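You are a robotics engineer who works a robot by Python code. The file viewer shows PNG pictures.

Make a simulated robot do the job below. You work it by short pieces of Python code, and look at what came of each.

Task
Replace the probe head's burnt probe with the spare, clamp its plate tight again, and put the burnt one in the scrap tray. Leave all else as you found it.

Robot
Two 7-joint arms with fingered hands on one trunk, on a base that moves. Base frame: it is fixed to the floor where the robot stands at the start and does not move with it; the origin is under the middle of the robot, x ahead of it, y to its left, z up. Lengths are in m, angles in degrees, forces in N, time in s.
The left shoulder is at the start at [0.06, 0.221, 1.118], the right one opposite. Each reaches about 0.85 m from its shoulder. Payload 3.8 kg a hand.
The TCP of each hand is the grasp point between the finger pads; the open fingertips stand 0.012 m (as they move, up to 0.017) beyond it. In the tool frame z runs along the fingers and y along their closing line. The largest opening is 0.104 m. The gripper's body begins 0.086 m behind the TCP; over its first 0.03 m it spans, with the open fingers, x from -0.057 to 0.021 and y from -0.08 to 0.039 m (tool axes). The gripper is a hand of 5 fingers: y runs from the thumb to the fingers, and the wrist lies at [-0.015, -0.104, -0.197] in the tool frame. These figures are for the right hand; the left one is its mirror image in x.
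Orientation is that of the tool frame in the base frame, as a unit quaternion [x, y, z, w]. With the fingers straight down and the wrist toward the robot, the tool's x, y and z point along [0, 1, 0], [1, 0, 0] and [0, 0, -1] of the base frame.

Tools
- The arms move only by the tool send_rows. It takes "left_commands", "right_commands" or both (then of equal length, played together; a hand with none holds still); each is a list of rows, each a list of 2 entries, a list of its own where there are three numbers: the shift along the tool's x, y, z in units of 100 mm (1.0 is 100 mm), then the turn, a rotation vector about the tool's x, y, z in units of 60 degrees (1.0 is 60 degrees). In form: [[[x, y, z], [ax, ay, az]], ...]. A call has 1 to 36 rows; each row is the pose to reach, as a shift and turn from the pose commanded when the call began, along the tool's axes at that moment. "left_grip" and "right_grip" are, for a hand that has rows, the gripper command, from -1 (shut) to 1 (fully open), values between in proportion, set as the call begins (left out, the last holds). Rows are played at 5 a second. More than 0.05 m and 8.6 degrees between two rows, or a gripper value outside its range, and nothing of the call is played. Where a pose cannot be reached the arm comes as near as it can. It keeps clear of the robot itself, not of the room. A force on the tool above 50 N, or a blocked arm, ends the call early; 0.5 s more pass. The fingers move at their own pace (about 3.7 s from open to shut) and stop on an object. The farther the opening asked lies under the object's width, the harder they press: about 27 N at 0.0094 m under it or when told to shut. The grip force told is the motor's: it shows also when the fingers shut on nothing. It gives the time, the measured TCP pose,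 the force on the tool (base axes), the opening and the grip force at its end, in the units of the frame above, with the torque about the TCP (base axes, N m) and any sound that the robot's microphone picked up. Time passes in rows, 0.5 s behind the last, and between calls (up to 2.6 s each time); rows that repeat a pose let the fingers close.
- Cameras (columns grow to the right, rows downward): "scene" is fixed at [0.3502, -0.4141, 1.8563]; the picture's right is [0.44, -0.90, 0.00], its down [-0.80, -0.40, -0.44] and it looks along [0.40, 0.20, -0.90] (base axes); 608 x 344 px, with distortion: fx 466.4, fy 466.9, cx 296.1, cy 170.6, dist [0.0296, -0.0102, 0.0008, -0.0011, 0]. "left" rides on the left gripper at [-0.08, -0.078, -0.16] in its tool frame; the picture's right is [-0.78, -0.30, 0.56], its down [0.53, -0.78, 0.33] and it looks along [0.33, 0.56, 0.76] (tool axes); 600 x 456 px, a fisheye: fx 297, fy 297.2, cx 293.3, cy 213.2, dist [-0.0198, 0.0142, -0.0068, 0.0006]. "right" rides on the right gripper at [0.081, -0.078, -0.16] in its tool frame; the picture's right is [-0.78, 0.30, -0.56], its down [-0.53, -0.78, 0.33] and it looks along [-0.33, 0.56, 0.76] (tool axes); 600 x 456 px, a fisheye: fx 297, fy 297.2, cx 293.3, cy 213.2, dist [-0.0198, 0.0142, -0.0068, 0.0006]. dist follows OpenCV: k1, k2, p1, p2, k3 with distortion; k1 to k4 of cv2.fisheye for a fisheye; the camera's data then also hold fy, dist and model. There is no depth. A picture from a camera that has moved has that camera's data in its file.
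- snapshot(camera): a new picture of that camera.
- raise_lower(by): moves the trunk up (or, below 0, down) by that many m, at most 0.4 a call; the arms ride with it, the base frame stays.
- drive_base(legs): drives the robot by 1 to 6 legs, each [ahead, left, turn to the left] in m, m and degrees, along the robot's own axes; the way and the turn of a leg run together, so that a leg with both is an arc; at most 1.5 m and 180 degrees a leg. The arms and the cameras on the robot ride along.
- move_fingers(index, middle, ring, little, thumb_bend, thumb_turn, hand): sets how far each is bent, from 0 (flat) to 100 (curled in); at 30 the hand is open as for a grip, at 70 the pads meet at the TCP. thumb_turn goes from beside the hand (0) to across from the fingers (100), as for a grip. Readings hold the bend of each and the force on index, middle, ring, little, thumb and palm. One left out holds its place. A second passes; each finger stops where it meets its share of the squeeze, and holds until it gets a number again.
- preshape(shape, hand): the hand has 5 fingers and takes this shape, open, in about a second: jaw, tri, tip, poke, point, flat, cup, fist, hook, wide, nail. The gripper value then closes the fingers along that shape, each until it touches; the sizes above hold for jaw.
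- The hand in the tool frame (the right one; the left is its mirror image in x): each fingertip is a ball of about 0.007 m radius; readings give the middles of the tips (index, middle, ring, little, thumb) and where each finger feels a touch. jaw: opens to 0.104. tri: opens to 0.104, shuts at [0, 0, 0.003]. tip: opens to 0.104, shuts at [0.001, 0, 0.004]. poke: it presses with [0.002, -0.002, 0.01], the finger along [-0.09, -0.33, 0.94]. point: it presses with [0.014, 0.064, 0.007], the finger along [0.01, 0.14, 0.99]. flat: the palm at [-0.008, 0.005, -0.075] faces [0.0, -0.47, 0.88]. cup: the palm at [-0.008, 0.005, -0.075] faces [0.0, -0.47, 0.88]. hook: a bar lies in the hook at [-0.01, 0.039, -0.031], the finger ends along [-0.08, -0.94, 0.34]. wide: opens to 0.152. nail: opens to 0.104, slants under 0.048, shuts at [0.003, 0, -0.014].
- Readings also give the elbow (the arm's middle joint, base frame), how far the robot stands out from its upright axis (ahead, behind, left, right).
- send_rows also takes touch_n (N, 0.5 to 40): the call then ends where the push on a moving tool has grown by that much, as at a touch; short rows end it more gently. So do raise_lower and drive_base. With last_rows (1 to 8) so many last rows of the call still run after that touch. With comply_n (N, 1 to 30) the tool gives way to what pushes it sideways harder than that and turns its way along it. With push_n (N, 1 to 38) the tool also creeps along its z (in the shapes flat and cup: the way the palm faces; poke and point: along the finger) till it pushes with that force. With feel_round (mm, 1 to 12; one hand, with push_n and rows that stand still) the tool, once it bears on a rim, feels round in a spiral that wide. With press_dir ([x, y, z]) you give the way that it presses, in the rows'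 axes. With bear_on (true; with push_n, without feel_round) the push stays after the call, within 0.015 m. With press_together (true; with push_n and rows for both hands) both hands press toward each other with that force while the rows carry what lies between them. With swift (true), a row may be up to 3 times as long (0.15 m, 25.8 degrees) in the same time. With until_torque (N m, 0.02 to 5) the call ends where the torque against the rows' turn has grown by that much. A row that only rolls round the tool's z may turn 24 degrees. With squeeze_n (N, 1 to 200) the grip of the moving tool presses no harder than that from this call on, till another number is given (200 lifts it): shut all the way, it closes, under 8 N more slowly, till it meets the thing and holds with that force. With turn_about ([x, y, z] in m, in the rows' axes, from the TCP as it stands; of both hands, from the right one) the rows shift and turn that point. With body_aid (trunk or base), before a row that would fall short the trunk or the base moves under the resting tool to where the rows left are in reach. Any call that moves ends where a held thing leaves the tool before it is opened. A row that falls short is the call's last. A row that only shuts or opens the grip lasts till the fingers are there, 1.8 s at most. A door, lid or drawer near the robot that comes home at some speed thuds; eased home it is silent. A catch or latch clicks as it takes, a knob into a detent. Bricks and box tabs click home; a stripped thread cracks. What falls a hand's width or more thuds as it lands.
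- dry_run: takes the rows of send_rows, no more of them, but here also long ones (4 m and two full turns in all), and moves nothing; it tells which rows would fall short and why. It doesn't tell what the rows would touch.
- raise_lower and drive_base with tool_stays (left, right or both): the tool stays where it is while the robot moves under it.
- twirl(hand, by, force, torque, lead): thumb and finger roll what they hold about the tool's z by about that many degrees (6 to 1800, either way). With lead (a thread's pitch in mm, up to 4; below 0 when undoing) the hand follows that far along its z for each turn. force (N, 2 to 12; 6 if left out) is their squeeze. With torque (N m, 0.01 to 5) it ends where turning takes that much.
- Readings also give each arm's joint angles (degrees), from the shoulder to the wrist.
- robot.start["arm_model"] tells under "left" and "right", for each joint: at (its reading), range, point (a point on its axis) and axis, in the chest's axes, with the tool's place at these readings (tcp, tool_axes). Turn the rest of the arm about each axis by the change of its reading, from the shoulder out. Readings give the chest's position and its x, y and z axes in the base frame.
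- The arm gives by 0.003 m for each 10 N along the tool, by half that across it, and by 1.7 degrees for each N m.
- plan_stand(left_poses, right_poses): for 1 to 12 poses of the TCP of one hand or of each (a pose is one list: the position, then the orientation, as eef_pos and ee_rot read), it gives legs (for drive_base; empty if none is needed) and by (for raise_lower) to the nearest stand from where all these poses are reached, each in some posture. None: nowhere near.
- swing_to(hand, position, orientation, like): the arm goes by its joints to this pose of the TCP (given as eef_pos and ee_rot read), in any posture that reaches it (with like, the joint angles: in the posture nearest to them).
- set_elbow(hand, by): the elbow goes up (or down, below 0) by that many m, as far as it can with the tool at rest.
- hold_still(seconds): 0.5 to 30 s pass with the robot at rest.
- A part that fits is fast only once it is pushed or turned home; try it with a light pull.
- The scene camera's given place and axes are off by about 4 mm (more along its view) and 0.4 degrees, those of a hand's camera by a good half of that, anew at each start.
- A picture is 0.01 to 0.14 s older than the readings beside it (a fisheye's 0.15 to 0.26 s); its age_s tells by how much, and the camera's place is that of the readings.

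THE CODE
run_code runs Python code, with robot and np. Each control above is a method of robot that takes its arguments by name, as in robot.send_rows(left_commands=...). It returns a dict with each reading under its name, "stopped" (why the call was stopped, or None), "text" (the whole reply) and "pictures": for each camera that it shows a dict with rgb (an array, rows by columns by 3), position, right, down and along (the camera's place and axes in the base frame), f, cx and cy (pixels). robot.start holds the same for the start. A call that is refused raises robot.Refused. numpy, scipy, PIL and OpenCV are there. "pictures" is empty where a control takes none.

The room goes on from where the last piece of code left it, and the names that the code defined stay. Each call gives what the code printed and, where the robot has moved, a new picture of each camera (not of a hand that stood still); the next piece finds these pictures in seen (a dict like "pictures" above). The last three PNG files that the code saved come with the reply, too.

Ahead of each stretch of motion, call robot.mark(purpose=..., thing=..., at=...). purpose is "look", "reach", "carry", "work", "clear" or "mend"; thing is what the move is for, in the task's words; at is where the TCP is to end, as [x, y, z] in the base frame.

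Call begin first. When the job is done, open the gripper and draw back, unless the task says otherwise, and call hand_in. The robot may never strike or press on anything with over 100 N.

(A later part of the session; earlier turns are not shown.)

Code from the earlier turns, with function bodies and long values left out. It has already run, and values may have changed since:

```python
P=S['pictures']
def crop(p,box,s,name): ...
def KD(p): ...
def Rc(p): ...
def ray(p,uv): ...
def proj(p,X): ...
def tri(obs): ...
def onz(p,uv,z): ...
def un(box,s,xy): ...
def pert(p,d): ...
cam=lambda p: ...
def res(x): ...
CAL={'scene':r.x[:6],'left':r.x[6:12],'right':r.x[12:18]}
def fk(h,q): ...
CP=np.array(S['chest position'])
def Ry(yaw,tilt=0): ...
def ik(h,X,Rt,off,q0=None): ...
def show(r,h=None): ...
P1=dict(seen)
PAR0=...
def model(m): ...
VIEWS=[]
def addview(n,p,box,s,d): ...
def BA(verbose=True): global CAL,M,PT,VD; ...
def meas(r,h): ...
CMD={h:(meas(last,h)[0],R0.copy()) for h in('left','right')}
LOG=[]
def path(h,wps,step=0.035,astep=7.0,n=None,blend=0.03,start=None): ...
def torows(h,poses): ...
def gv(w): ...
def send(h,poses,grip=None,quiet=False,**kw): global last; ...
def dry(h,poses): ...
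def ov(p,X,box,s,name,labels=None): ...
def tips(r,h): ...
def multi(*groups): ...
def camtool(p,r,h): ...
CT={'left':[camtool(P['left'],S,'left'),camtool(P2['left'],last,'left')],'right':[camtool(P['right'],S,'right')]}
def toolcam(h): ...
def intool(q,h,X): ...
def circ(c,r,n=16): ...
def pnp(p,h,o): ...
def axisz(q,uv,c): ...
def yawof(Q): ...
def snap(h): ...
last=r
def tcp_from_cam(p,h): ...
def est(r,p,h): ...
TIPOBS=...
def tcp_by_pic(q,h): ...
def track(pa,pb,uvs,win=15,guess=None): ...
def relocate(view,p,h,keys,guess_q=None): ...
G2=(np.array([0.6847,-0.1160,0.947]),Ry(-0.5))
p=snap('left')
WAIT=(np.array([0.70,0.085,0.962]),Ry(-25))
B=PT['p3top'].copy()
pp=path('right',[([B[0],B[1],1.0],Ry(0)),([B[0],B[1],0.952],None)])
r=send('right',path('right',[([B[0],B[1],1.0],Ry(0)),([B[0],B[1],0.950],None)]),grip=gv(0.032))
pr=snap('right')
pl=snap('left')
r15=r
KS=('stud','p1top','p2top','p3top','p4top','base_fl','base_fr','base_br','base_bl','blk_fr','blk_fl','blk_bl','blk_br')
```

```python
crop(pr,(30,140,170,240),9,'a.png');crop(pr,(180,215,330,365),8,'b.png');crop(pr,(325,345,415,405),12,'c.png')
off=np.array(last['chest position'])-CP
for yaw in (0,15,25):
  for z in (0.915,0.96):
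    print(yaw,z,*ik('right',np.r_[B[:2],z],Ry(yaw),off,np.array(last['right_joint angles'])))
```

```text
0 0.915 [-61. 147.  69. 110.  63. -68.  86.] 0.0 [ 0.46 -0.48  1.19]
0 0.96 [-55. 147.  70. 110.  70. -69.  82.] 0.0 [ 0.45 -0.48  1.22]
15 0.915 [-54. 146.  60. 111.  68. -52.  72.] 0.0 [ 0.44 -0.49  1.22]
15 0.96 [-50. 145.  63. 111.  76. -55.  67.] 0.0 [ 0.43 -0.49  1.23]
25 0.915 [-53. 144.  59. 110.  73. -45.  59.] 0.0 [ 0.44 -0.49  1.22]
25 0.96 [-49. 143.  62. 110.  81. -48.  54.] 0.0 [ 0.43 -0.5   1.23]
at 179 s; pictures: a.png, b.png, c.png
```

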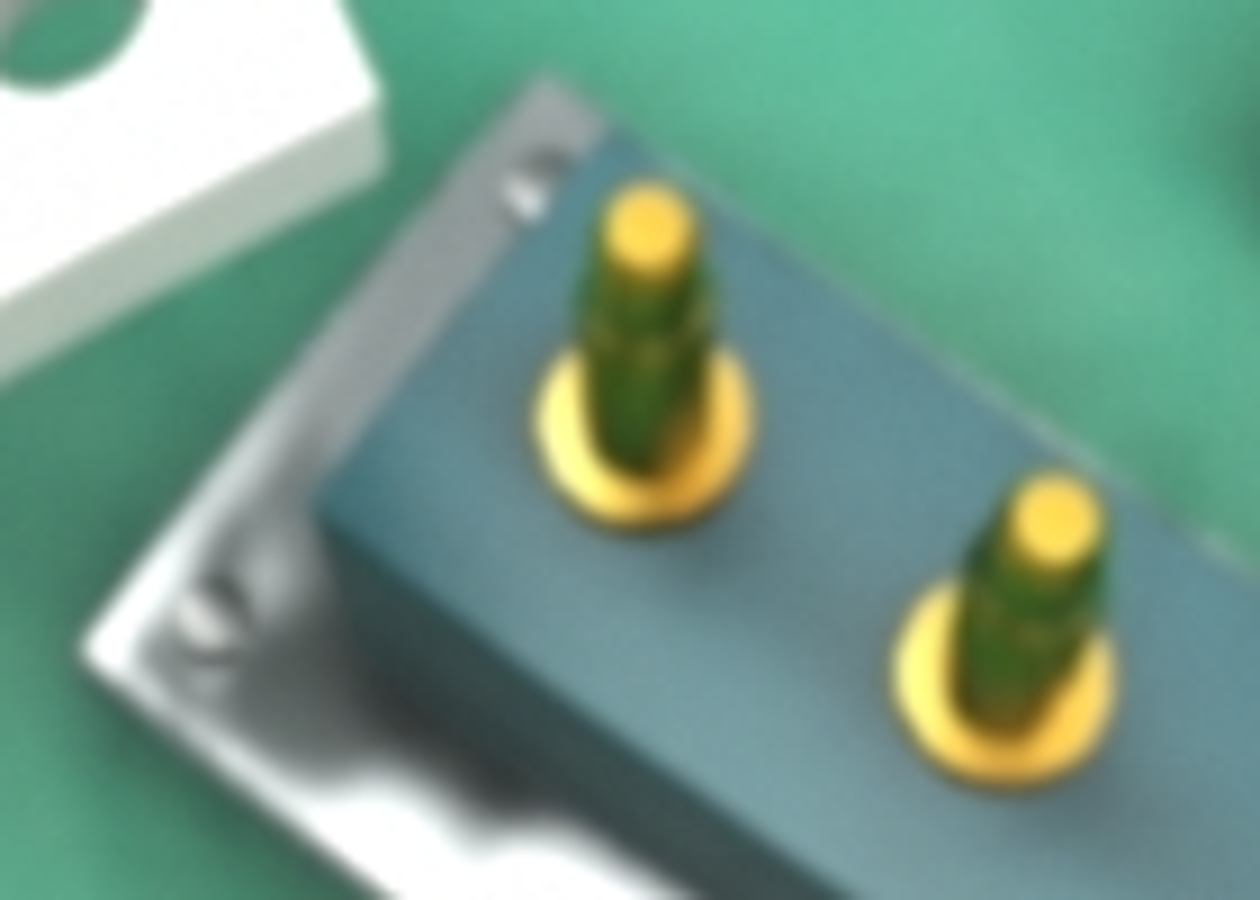

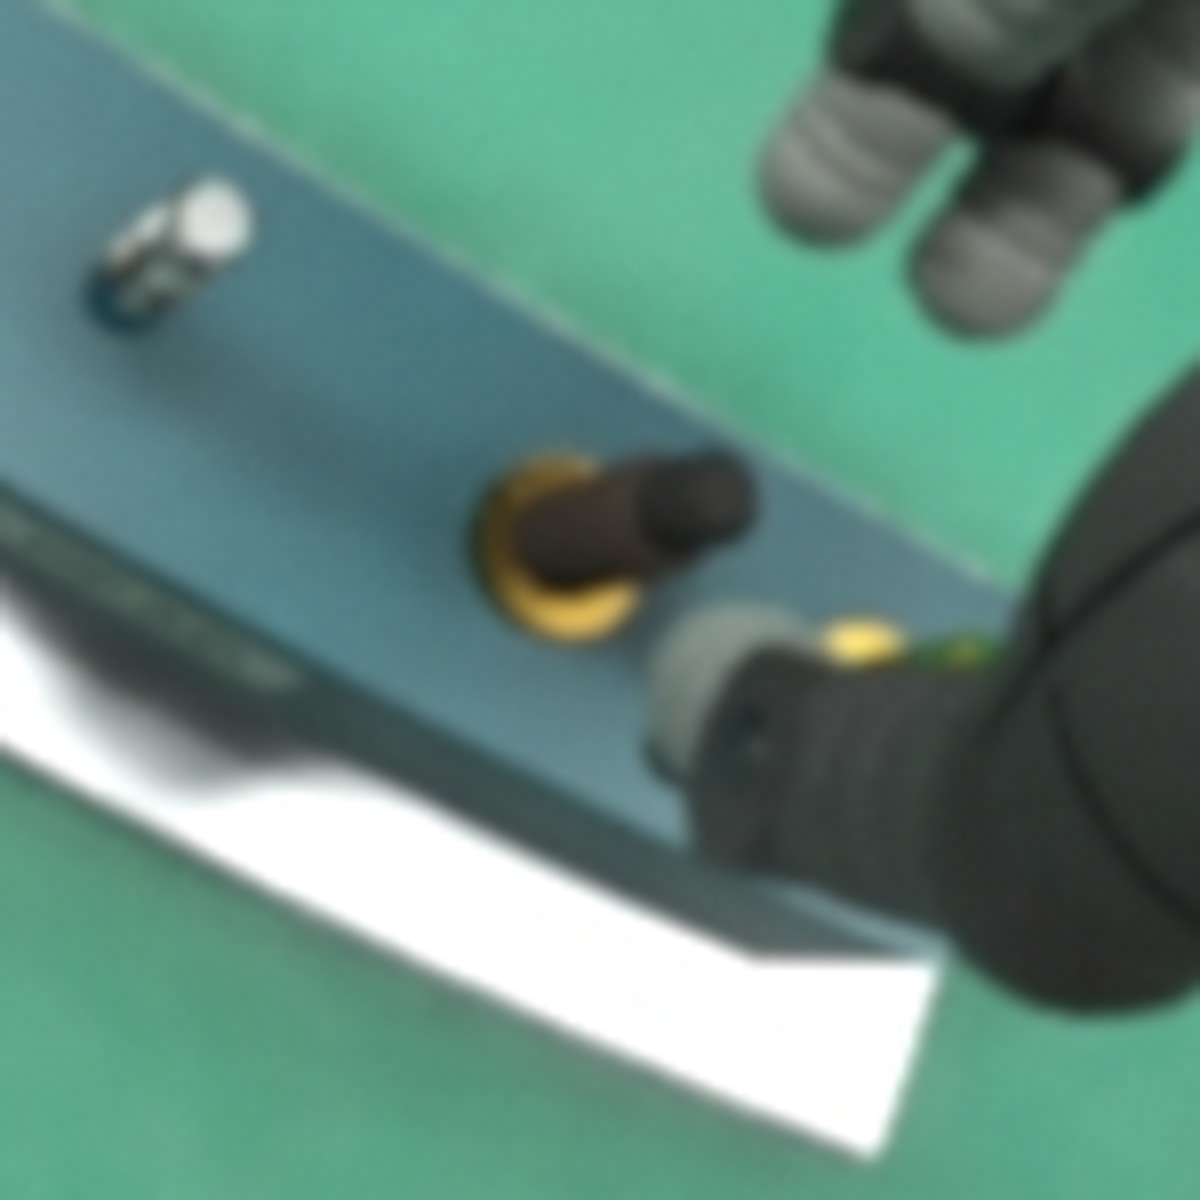

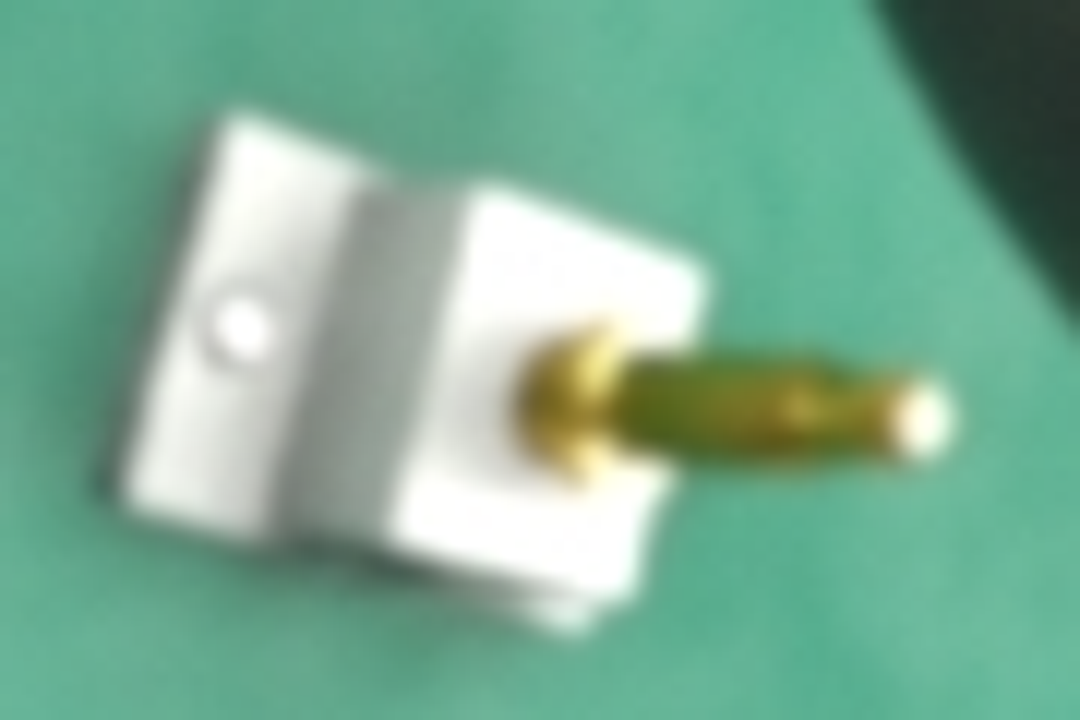

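```python
PAR0['zc']=0.897
_model=model
def model(m):
    d=_model(m)
    for i in range(1,5): d[f'p{i}col']=np.r_[d[f'p{i}top'][:2],m['zc']]
    return d
VIEWS.append(('right',pr,multi(((30,140),9,dict(p1top=(650,226),p2top=(1057,519),p1col=(645,420),p2col=(1005,678),base_bl=(547,70),blk_bl=(617,124),blk_fl=(310,497),base_fl=(77,652))),
 ((180,215),8,dict(stud=(214,218),p3top=(722,490),p3col=(566,546),blk_fr_bot=(757,961),base_fr=(879,1160))),
 ((325,345),12,dict(sp_top=(920,420),sp_collar=(596,402),h_bl=(232,105),h_fl=(120,505),h_fr=(582,640))))))
VIEWS.append(('left',pl,multi(((400,0),6.5,dict(p4top=(673,127),p3top=(603,270),p2top=(321,771),stud=(489,532),p4col=(694,296),p3col=(624,438),p2col=(357,922),blk_br=(610,207),blk_fr=(841,276),base_fr=(955,381))))))
TIPOBS+=[('right',np.array([0.009,0.0224,0.0038]),un((180,215),8,(827,177))),('right',np.array([-0.009,0.0231,0.0039]),un((180,215),8,(980,270)))]
BA()
qr=pert(pr,CAL['right']+VD[-2]); ql=pert(pl,CAL['left']+VD[-1]); T15=tcp_by_pic(qr,'right')
for (h,X,uv),ul in zip(TIPOBS[-2:],[(405,185),(446,122)]):
    Y,e=tri([(qr,uv),(ql,un((400,0),6.5,ul))]); print('tip',Y,e,'pred',T15[0]+T15[1]@X)
print(PT['p3top'],tri([(qr,VIEWS[-2][2]['p3top']),(ql,VIEWS[-1][2]['p3top'])]),tri([(qr,VIEWS[-2][2]['p3col']),(ql,VIEWS[-1][2]['p3col'])]))
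```

```text
0 scene rms 0.24 worst blk_fr_bot 0.51 [ 0. -0. -0. -0.  0.  0.]
1 left rms 0.36 worst base_fl 0.73 [ 0.0008  0.0001 -0.0001  0.0012  0.0008 -0.0011]
2 right rms 0.35 worst base_fr 0.84 [ 0.0004  0.0006 -0.0003 -0.0015 -0.0003  0.0011]
3 left rms 0.17 worst base_fl 0.32 [-0.0005  0.001  -0.     -0.0002  0.0001  0.0015]
4 right rms 0.49 worst blk_fr_bot 1.54 [-0.0009 -0.0007 -0.0009  0.0007 -0.0026 -0.0003]
5 left rms 0.24 worst sp_collar 0.87 [ 0.0001 -0.0007  0.0008 -0.0001  0.0003  0.0029]
6 left rms 0.24 worst blk_fr 0.64 [ 0.0005 -0.0007  0.0002 -0.0003  0.0009 -0.0004]
7 left rms 0.25 worst plate_bl 0.55 [ 0.0003  0.0003  0.0005 -0.0002  0.0004  0.0015]
8 left rms 0.3 worst base_br 0.59 [-0.0002  0.0002  0.0004  0.0011 -0.0009 -0.0023]
9 left rms 0.36 worst p3top 1.06 [-0.001  -0.0004 -0.0019 -0.0001 -0.0009 -0.0004]
10 right rms 0.3 worst p3col 0.73 [-0.0001 -0.001   0.0013  0.0019  0.0014 -0.0001]
11 left rms 0.22 worst p4col 0.42 [ 0.0005  0.0004  0.     -0.0006  0.0007 -0.0012]
cx=0.6839(0.4) cy=-0.1166(0.4) yaw=-0.0069(1.7) znut=0.9370(0.9) zpt=0.9315(0.8) zpl=0.9082(0.8) zb=0.8579(0.9) a1=0.0500(0.1) a2=0.0884(0.2) plx=0.0171(0.1) ply=0.1061(0.2) bx=0.0389(0.1) by=0.1339(0.3) hx=0.6521(0.6) hy=-0.3560(0.6) hyaw=-0.0144(3.8) hsx=0.0200(0.1) hsy=0.0351(0.2) zh=0.8557(1.0) zsp=0.9177(0.9) zcol=0.8799(1.0) zblk=0.8945(0.9) kx=0.0218(0.1) ky=0.1095(0.2) zstud=0.9241(0.8) zc=0.8979(0.9)
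{'scene': array([ 0.0038, -0.0003, -0.0097, -0.001 ,  0.0076,  0.0018]), 'left': array([-0.0009,  0.0006, -0.0016,  0.0015,  0.0013,  0.0011]), 'right': array([ 0.0015, -0.0014, -0.0008,  0.0003, -0.0004,  0.0013])}
TCP by picture [ 0.6848 -0.1679  0.9501] yaw 0.06 z axis [ 0.0018 -0.002  -1.    ]
tip [ 0.7087 -0.1591  0.9453] [ 0.3754 -0.6537  0.861   0.4317] pred [ 0.7072 -0.1589  0.9464]
tip [ 0.709  -0.1764  0.945 ] [ 0.1665 -0.2942  0.3877  0.1898] pred [ 0.708  -0.1769  0.9463]
[ 0.6836 -0.1666  0.9315] (array([ 0.6831, -0.1661,  0.9321]), array([ 0.0319, -0.0666,  0.0893,  0.0332])) (array([ 0.6838, -0.1679,  0.8966]), array([-0.0311,  0.0677, -0.0869, -0.0311]))
at 179 s; pictures: none, as the robot has not moved
```

```python
V15r,V15l=VIEWS[-2],VIEWS[-1]
CMD['right']=(np.array([0.6848,-0.1678,0.9497]),meas(r15,'right')[1])
RB=Ry(15); B=np.array([0.6835,-0.1667])
GB=(np.r_[B,0.9165]-RB@[0,0.001,0],RB)
r=send('right',path('right',[GB],n=7),quiet=True); print(r['right_contact_force'],r['right_finger forces'])
pr=snap('right'); pl=snap('left'); P16={'right':pr,'left':pl}
ov(pert(pr,CAL['right']),np.vstack([[PT[k] for k in KS],tips(r,'right')]),(60,100,360,390),4,'a.png')
ov(ql,np.vstack([[PT[k] for k in KS],GB[0]+np.array(r['right_fingertips'])@RB.T]),(440,10,560,110),9,'b.png')
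```

```text
meas-cmd mm [-0.6  1.1  0.7] deg [0.16 0.02 0.11]
[0.0, 0.0, 0.5] [0.0, 0.0, 0.0, 0.0, 0.0, 0.0]
at 181 s; pictures: scene, right, a.png, b.png
```

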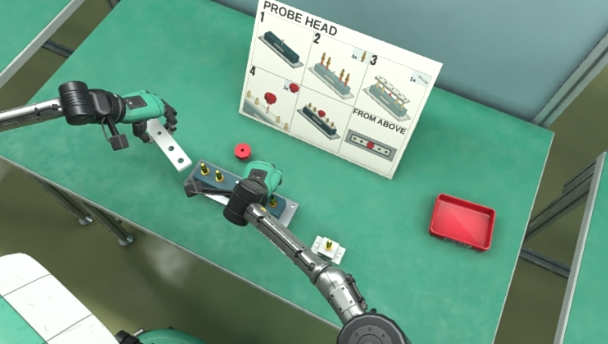

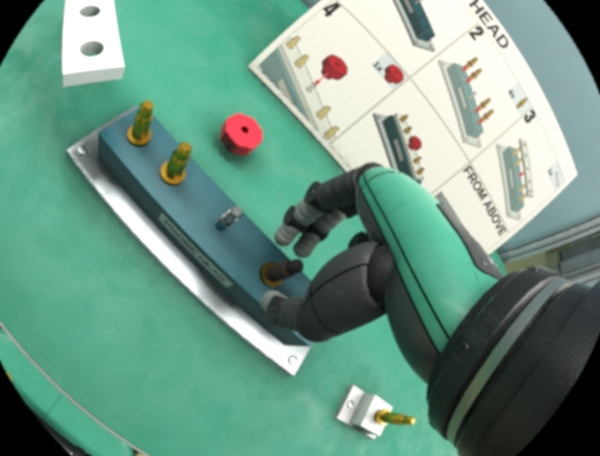

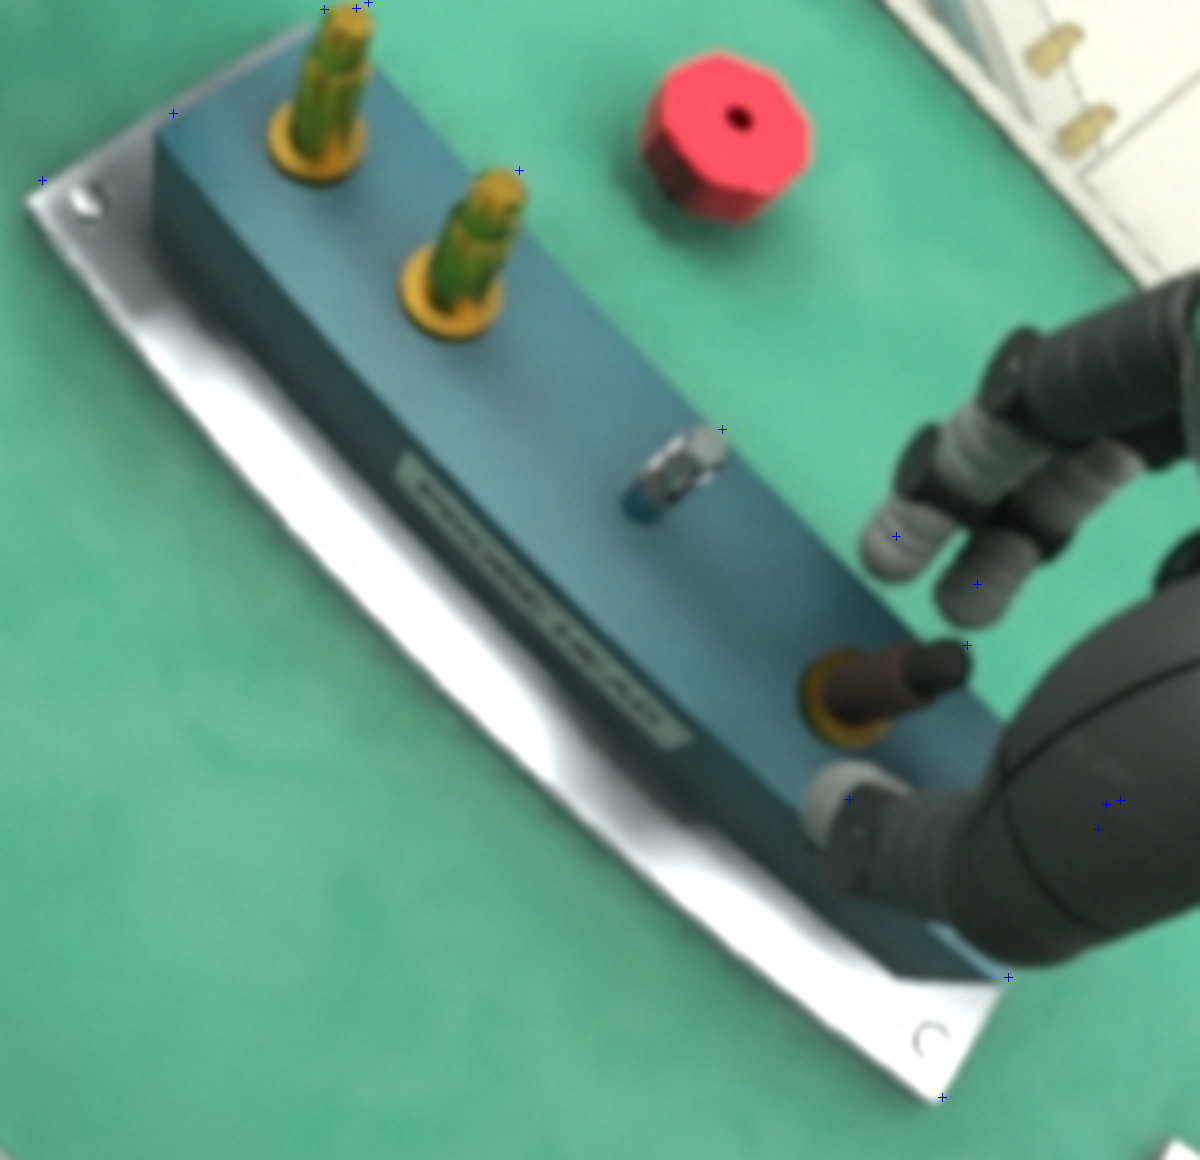

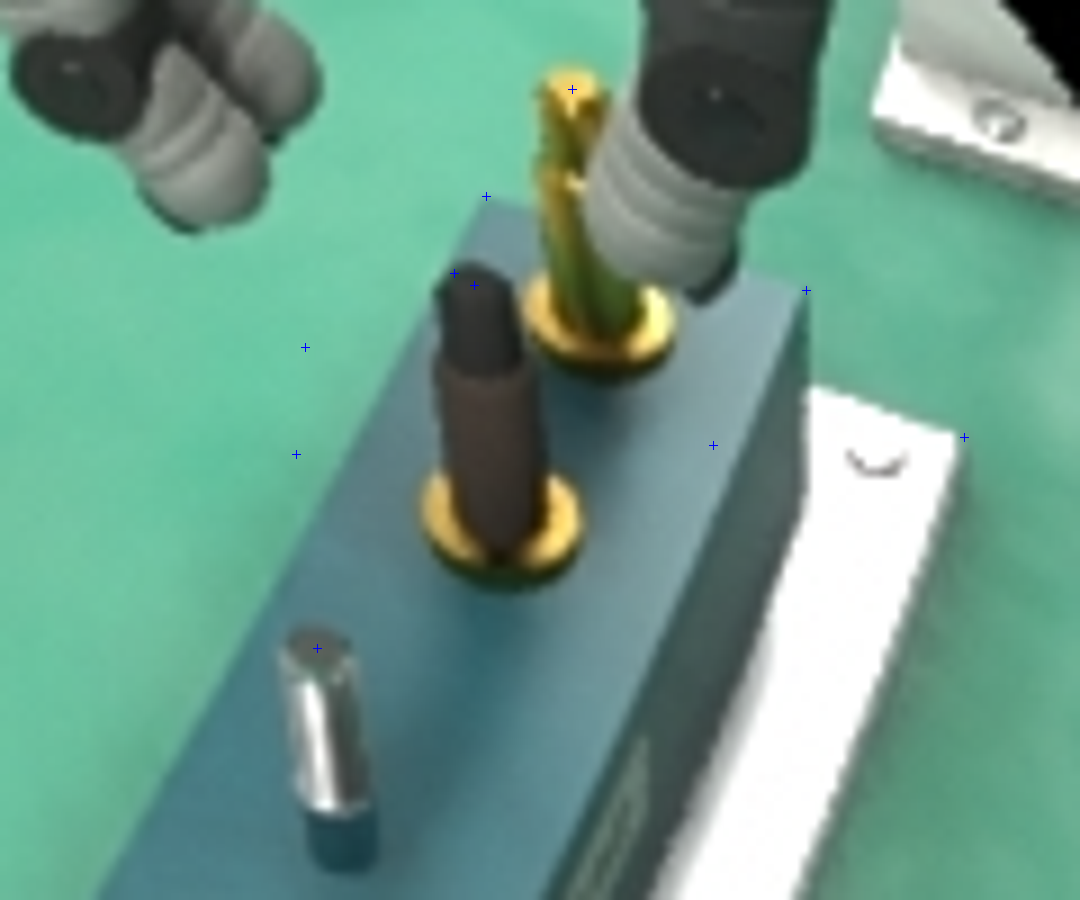

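```python
r16=last; CT['right'].append(camtool(pr,r16,'right')); print(np.array([a for a,b in CT['right']]))
o=multi(((60,100),4,dict(p1top=(347,24),p2top=(501,189),p1col=(317,137),p2col=(453,289),stud=(708,447),p3top=(950,662),p3col=(850,698),blk_fl=(155,132),base_fl=(25,202),base_fr=(936,1105),blk_fr_bot=(897,978),blk_fr=(1006,984))))
VIEWS.append(('right',pr,o)); BA(); V16=VIEWS[-1]
qr=pert(pr,CAL['right']+VD[-1]); T16=tcp_by_pic(qr,'right'); print('goal',GB[0],'reading',r16['right_eef_pos'])
QL=pert(V15l[1],CAL['left']+VD[11])
def withrgb(q,p): q=dict(q); q['rgb']=p['rgb']; return q
ov(withrgb(QL,pl),np.vstack([[PT[k] for k in KS],T16[0]+np.array(r16['right_fingertips'])@T16[1].T]),(440,10,560,110),9,'b.png')
print('probe in tool',intool(qr,'right',np.r_[PT['p3top'][:2],0.913]))
```

```text
[[ 0.0814 -0.0791 -0.1582]
 [ 0.0806 -0.0773 -0.1598]
 [ 0.0797 -0.0798 -0.1591]]
0 scene rms 0.24 worst h_bl 0.49 [ 0. -0. -0. -0.  0.  0.]
1 left rms 0.36 worst h_fl 0.71 [ 0.0009  0.0002 -0.0002  0.001   0.0013 -0.0009]
2 right rms 0.35 worst base_fr 0.82 [ 0.0003  0.0008 -0.0005 -0.0012 -0.0007 -0.0011]
3 left rms 0.17 worst base_br 0.34 [-0.0005  0.001  -0.0001 -0.0005  0.0002  0.0015]
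4 right rms 0.48 worst blk_fr_bot 1.53 [-0.001  -0.0004 -0.0009  0.0011 -0.0029 -0.002 ]
5 left rms 0.24 worst sp_collar 0.9 [ 0.0002 -0.0007  0.0008 -0.0001  0.0005  0.0029]
6 left rms 0.25 worst blk_fr 0.76 [ 0.0006 -0.0007  0.0002 -0.0004  0.0009 -0.0006]
7 left rms 0.26 worst plate_bl 0.54 [ 0.0003  0.0005  0.0006 -0.0005  0.0003  0.0013]
8 left rms 0.33 worst blk_bl 0.68 [-0.0002  0.0003  0.0005  0.0009 -0.0011 -0.0025]
9 left rms 0.36 worst p3top 1.03 [-0.0009 -0.0004 -0.0018 -0.0003 -0.001  -0.0006]
10 right rms 0.3 worst p3col 0.65 [-0.0004 -0.0003  0.0012  0.003   0.0005 -0.0025]
11 left rms 0.28 worst p4col 0.62 [ 0.0007  0.0005 -0.     -0.0005  0.001  -0.0013]
12 right rms 0.49 worst blk_fr 1.32 [ 0.0013 -0.002   0.0003 -0.0017  0.0025  0.0067]
cx=0.6838(0.4) cy=-0.1168(0.4) yaw=-0.0049(1.6) znut=0.9367(0.9) zpt=0.9311(0.8) zpl=0.9079(0.8) zb=0.8574(0.9) a1=0.0500(0.1) a2=0.0884(0.2) plx=0.0171(0.1) ply=0.1062(0.2) bx=0.0389(0.1) by=0.1340(0.3) hx=0.6522(0.6) hy=-0.3562(0.6) hyaw=-0.0135(3.8) hsx=0.0200(0.1) hsy=0.0352(0.2) zh=0.8553(1.0) zsp=0.9174(0.9) zcol=0.8796(1.0) zblk=0.8943(0.8) kx=0.0218(0.1) ky=0.1095(0.2) zstud=0.9238(0.8) zc=0.8979(0.8)
{'scene': array([ 0.0039, -0.0003, -0.0098, -0.0011,  0.0076,  0.0005]), 'left': array([-0.0006,  0.0006, -0.0015,  0.0007,  0.0008, -0.0002]), 'right': array([ 0.0019, -0.002 , -0.0006, -0.001 , -0.0001,  0.0024])}
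TCP by picture [ 0.6823 -0.1674  0.9174] yaw 14.67 z axis [ 0.0009  0.0054 -1.    ]
goal [ 0.6825 -0.167   0.9165] reading [0.6819, -0.1659, 0.9172]
probe in tool [0.0002 0.0014 0.0044]
at 181 s; pictures: b.png
```

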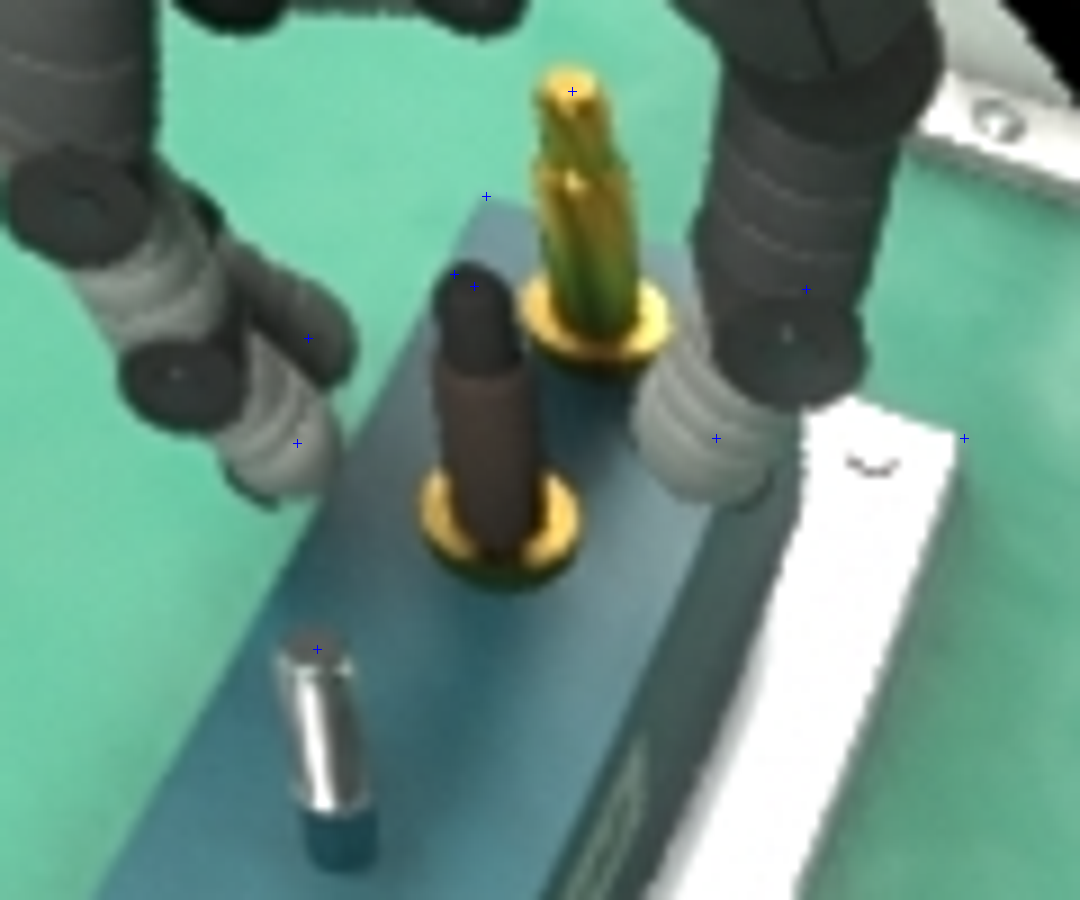

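```python
r=send('right',[GB]*6,grip=-1,squeeze_n=8)
pr=snap('right'); pl=snap('left'); P17={'right':pr,'left':pl}; r17=r
crop(pr,(240,210,340,320),10,'a.png');crop(pl,(440,10,560,110),9,'b.png')
```

```text
stopped: None
clock: 183.2
right_eef_pos: [0.6815, -0.1656, 0.9171]
right_ee_rot: [0.608, 0.794, 0.001, -0.001]
right_contact_force: [0.6, 0.0, -0.5]
right_mean force: [0.3, 0.08, 0.1]
right_ft_torque: [-0.03, -0.03, 0.0]
right_width: 0.003
right_grip_force: 5.6
right_shape: tri
right_bend: [70.0, 68.0, 100.0, 100.0, 67.0, 100.0]
right_finger forces: [2.6, 4.0, 0.1, 0.0, 4.7, 0.0]
right_fingertips: [[0.0097, 0.0056, 0.0038], [-0.0089, 0.0088, 0.0045], [-0.025, -0.0063, -0.0633], [-0.0372, -0.0073, -0.0691], [0.0014, -0.0109, 0.0024]]
right_touch: [[0.0041, 0.0027, 0.0046], [-0.0052, 0.0054, 0.0041], -, -, [0.0, -0.0053, 0.0027]]
right_joint angles: [-59.2, 142.7, 66.9, 111.8, 66.0, -56.8, 70.1]
right_elbow: [0.4446, -0.497, 1.1952]
right joints allow a turn about the tool's z of: [20.0, -80.0]
robot x, y, heading: [0.1512, -0.1217, -0.0]
chest position: [0.1702, -0.1207, 1.1242]
meas-cmd mm [-1.   1.4  0.6] deg [0.16 0.02 0.11]
at 183 s; pictures: scene, right, a.png, b.png
```

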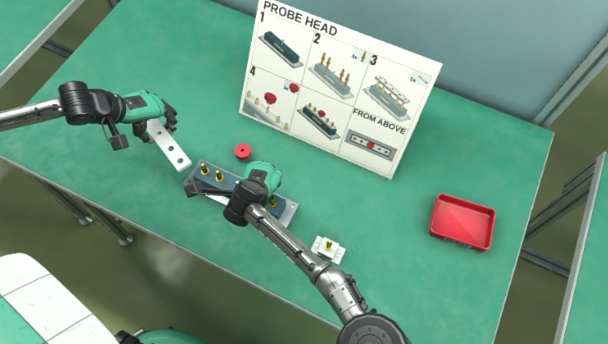

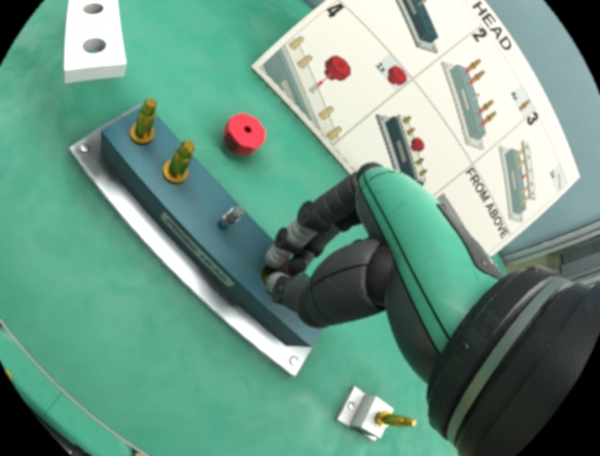

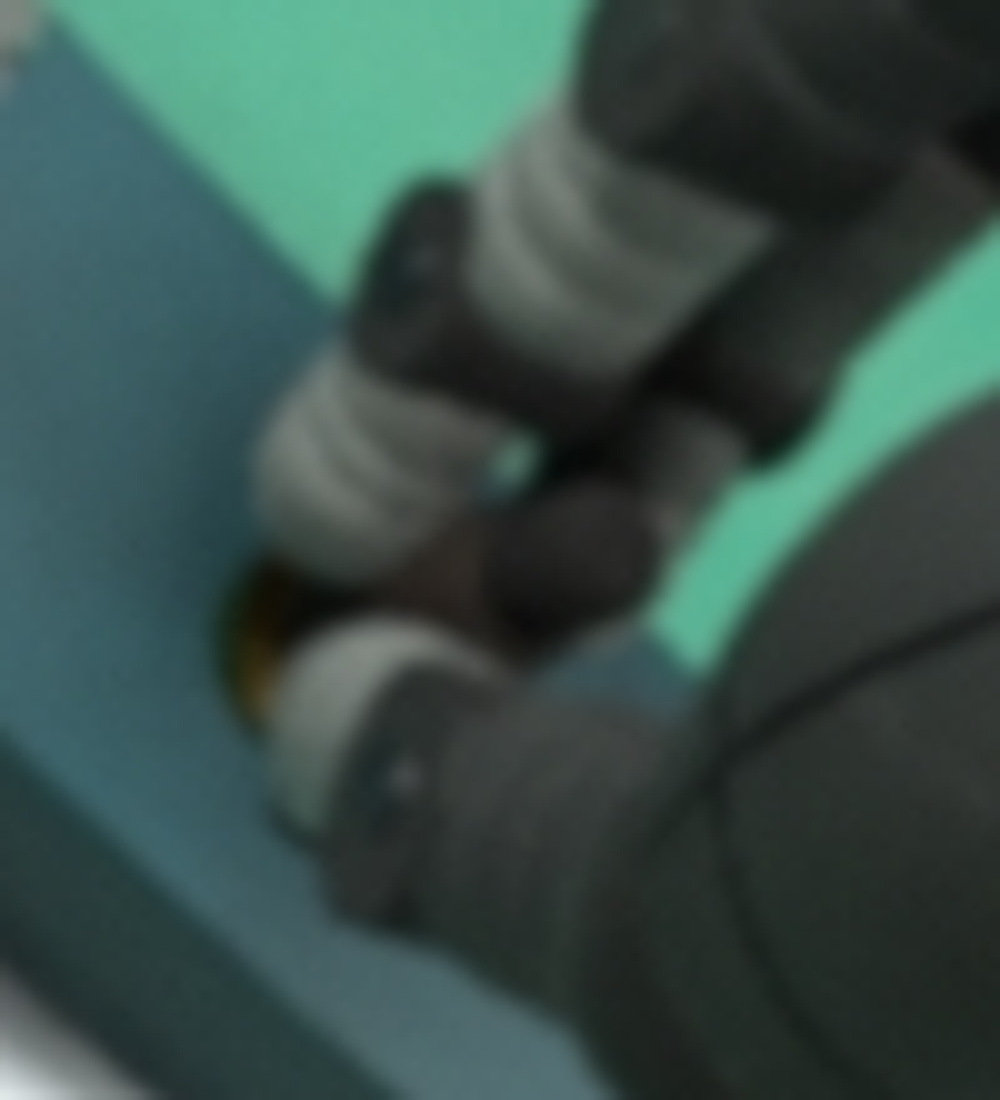

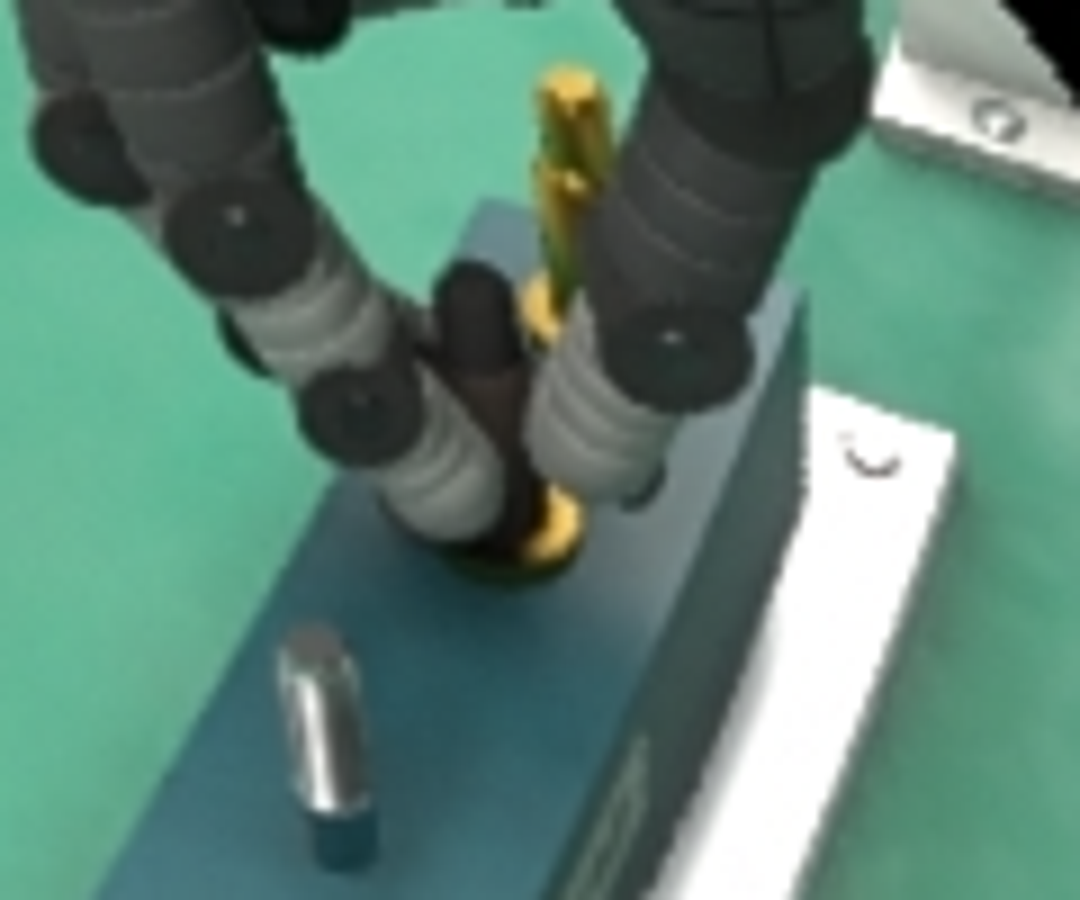

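```python
robot.mark(purpose='carry',thing='burnt probe',at=[GB[0][0],GB[0][1],0.955])
GB2=(GB[0]+[0,0,0.038],RB)
r=send('right',path('right',[GB2],n=9)+[GB2])
pr=snap('right'); pl=snap('left'); P18={'right':pr,'left':pl}; r18=r
crop(pr,(220,210,340,320),9,'a.png');crop(pl,(440,0,560,110),9,'b.png')
```

```text
stopped: None
clock: 185.3
right_eef_pos: [0.6808, -0.1647, 0.955]
right_ee_rot: [0.608, 0.794, 0.001, -0.001]
right_contact_force: [0.3, 1.1, -0.1]
right_ft_torque: [-0.01, 0.01, 0.03]
right_width: 0.003
right_grip_force: 5.9
right_shape: tri
right_bend: [70.0, 68.0, 100.0, 100.0, 67.0, 100.0]
right_finger forces: [2.5, 4.0, 0.0, 0.0, 4.8, 0.0]
right_fingertips: [[0.0097, 0.0056, 0.0038], [-0.0089, 0.0088, 0.0045], [-0.0251, -0.0046, -0.0657], [-0.037, -0.0046, -0.0695], [0.0014, -0.0109, 0.0024]]
right_touch: [[0.0043, 0.003, 0.0049], [-0.0052, 0.0044, 0.0037], -, -, [-0.0005, -0.0044, 0.0025]]
right_joint angles: [-56.3, 142.0, 70.0, 111.4, 71.5, -59.7, 66.4]
right_elbow: [0.4408, -0.5, 1.2078]
right joints allow a turn about the tool's z of: [20.0, -80.0]
robot x, y, heading: [0.1512, -0.1217, -0.0]
chest position: [0.1701, -0.1207, 1.1243]
meas-cmd mm [-1.7  2.3  0.5] deg [0.16 0.02 0.11]
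at 185 s; pictures: scene, right, a.png, b.png
```

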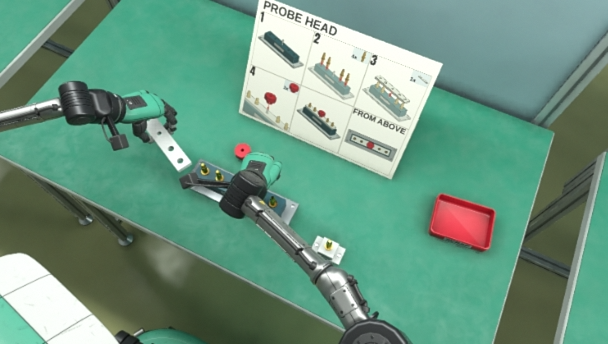

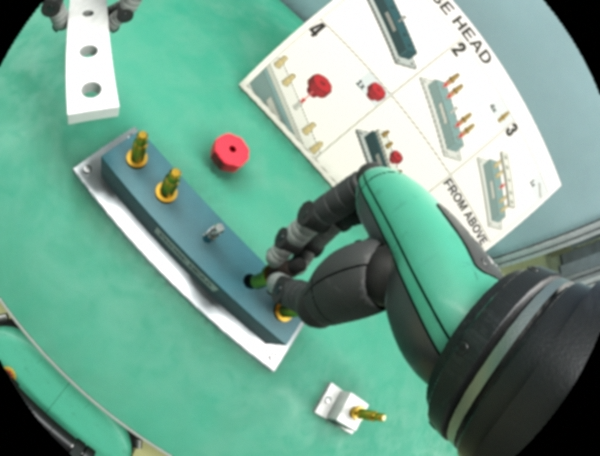

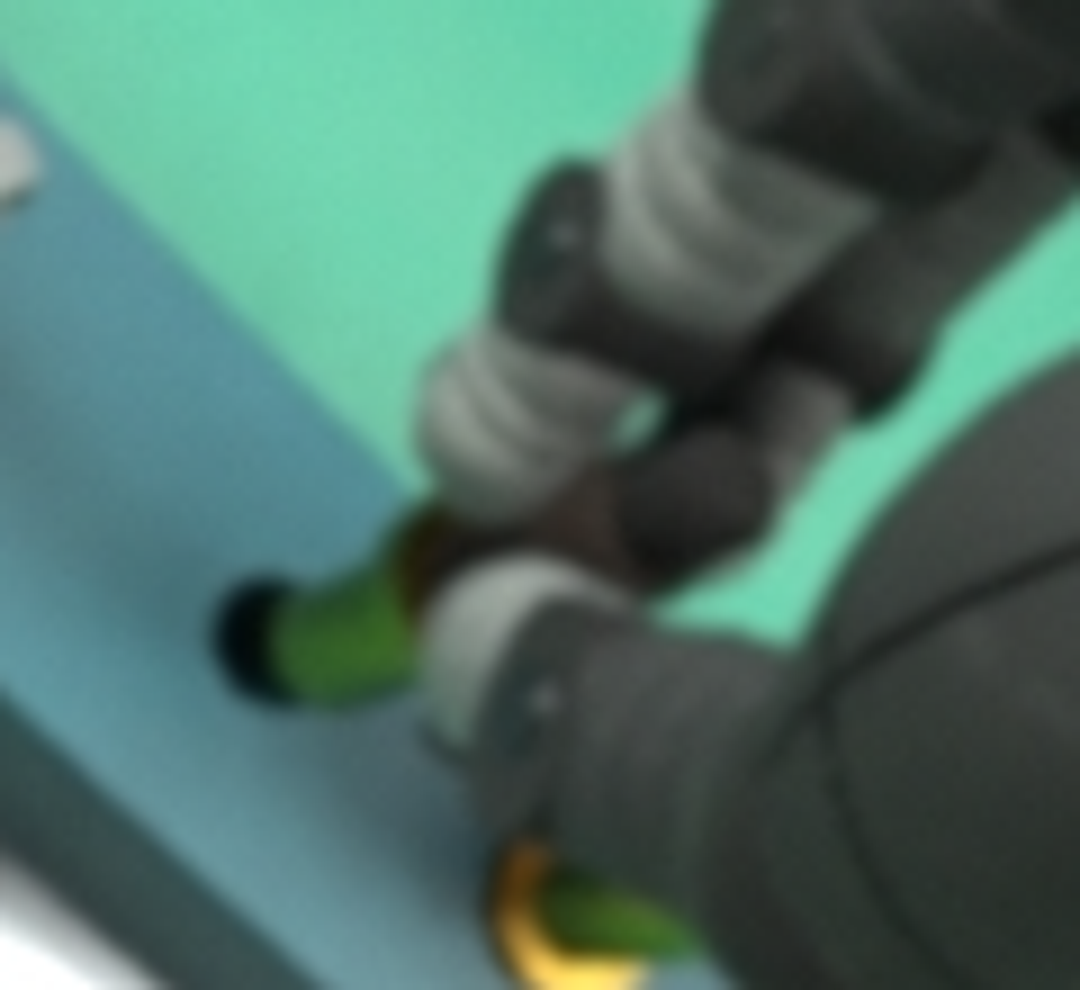

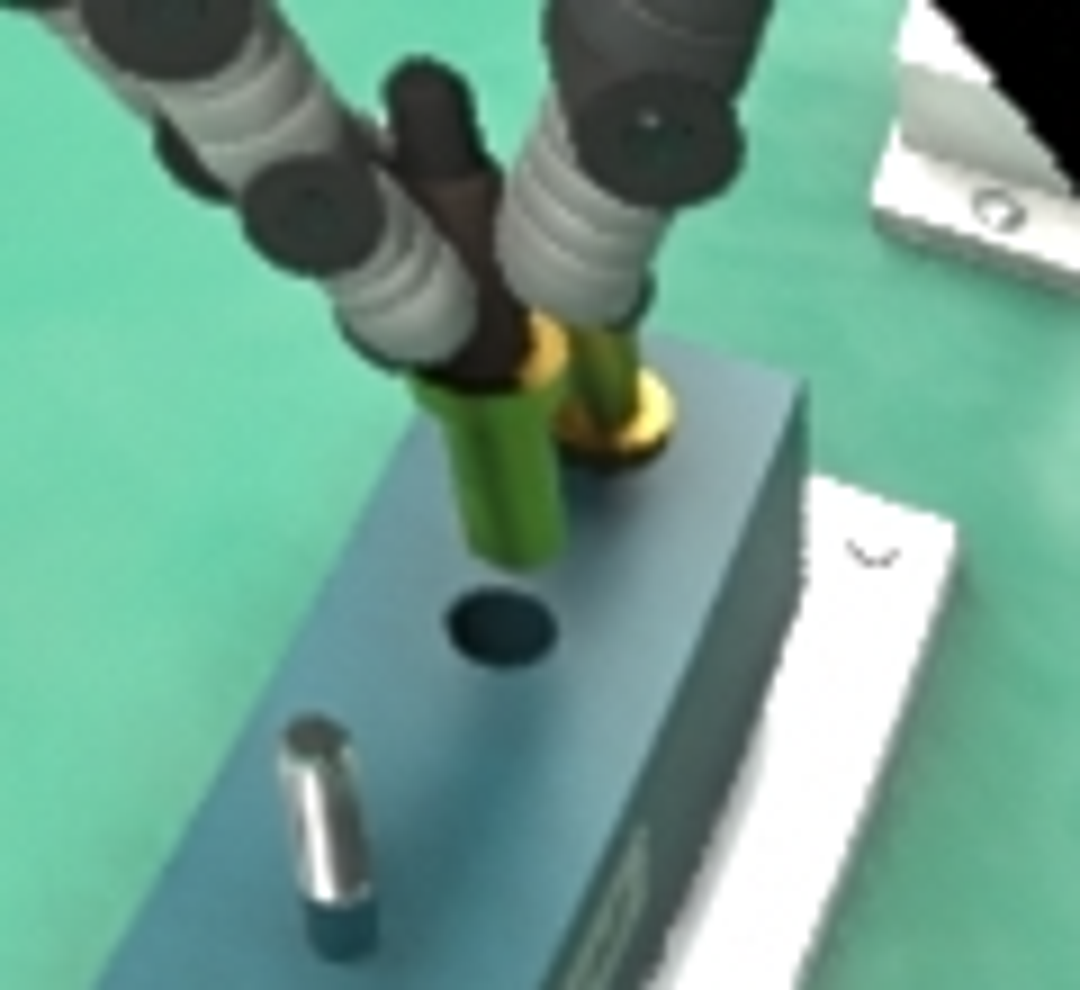

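```python
crop(pr,(60,115,320,385),4.3,'a.png');crop(P1['right'],(270,170,365,265),10,'b.png')
sc=pert(P['scene'],CAL['scene'])
rim=np.array([onz(sc,un((410,175),8,xy),0.878) for xy in [(232,140),(695,280),(635,603),(155,450)]]); print(rim,rim.mean(0))
print('socket by left',onz(QL,un((440,0),9,(502,626)),M['zblk']), np.linalg.norm(onz(QL,un((440,0),9,(445,622)),M['zblk'])-onz(QL,un((440,0),9,(559,630)),M['zblk'])))
TR=rim.mean(0); RT=Ry(-15,25)
tip_at=np.array([TR[0]+0.022,TR[1]-0.006,0.868]); GT=(tip_at-RT@[0,0,0.044],RT); print(GT[0])
pp=path('right',[(GB[0]+[0,0,0.085],None),(GT[0]+[-0.01,0.015,0.075],RT),GT],blend=0.025)
print(len(pp)); dry('right',pp+[(GT[0]-[0,0,0.015],RT)])
```

```text
[[ 0.8826 -0.5313  0.878 ]
 [ 0.8992 -0.6622  0.878 ]
 [ 0.7998 -0.6726  0.878 ]
 [ 0.7836 -0.5418  0.878 ]] [ 0.8413 -0.602   0.878 ]
socket by left [ 0.6838 -0.1668  0.8943] 0.013523389145568969
[ 0.8453 -0.6032  0.9079]
22
every row is in reach
right fingertips at the last pose, as now bent (base frame): [[0.853, -0.595, 0.891], [0.851, -0.613, 0.892], [0.807, -0.618, 0.949], [0.802, -0.629, 0.953], [0.836, -0.598, 0.885]]
at 185 s; pictures: scene, a.png, b.png
```

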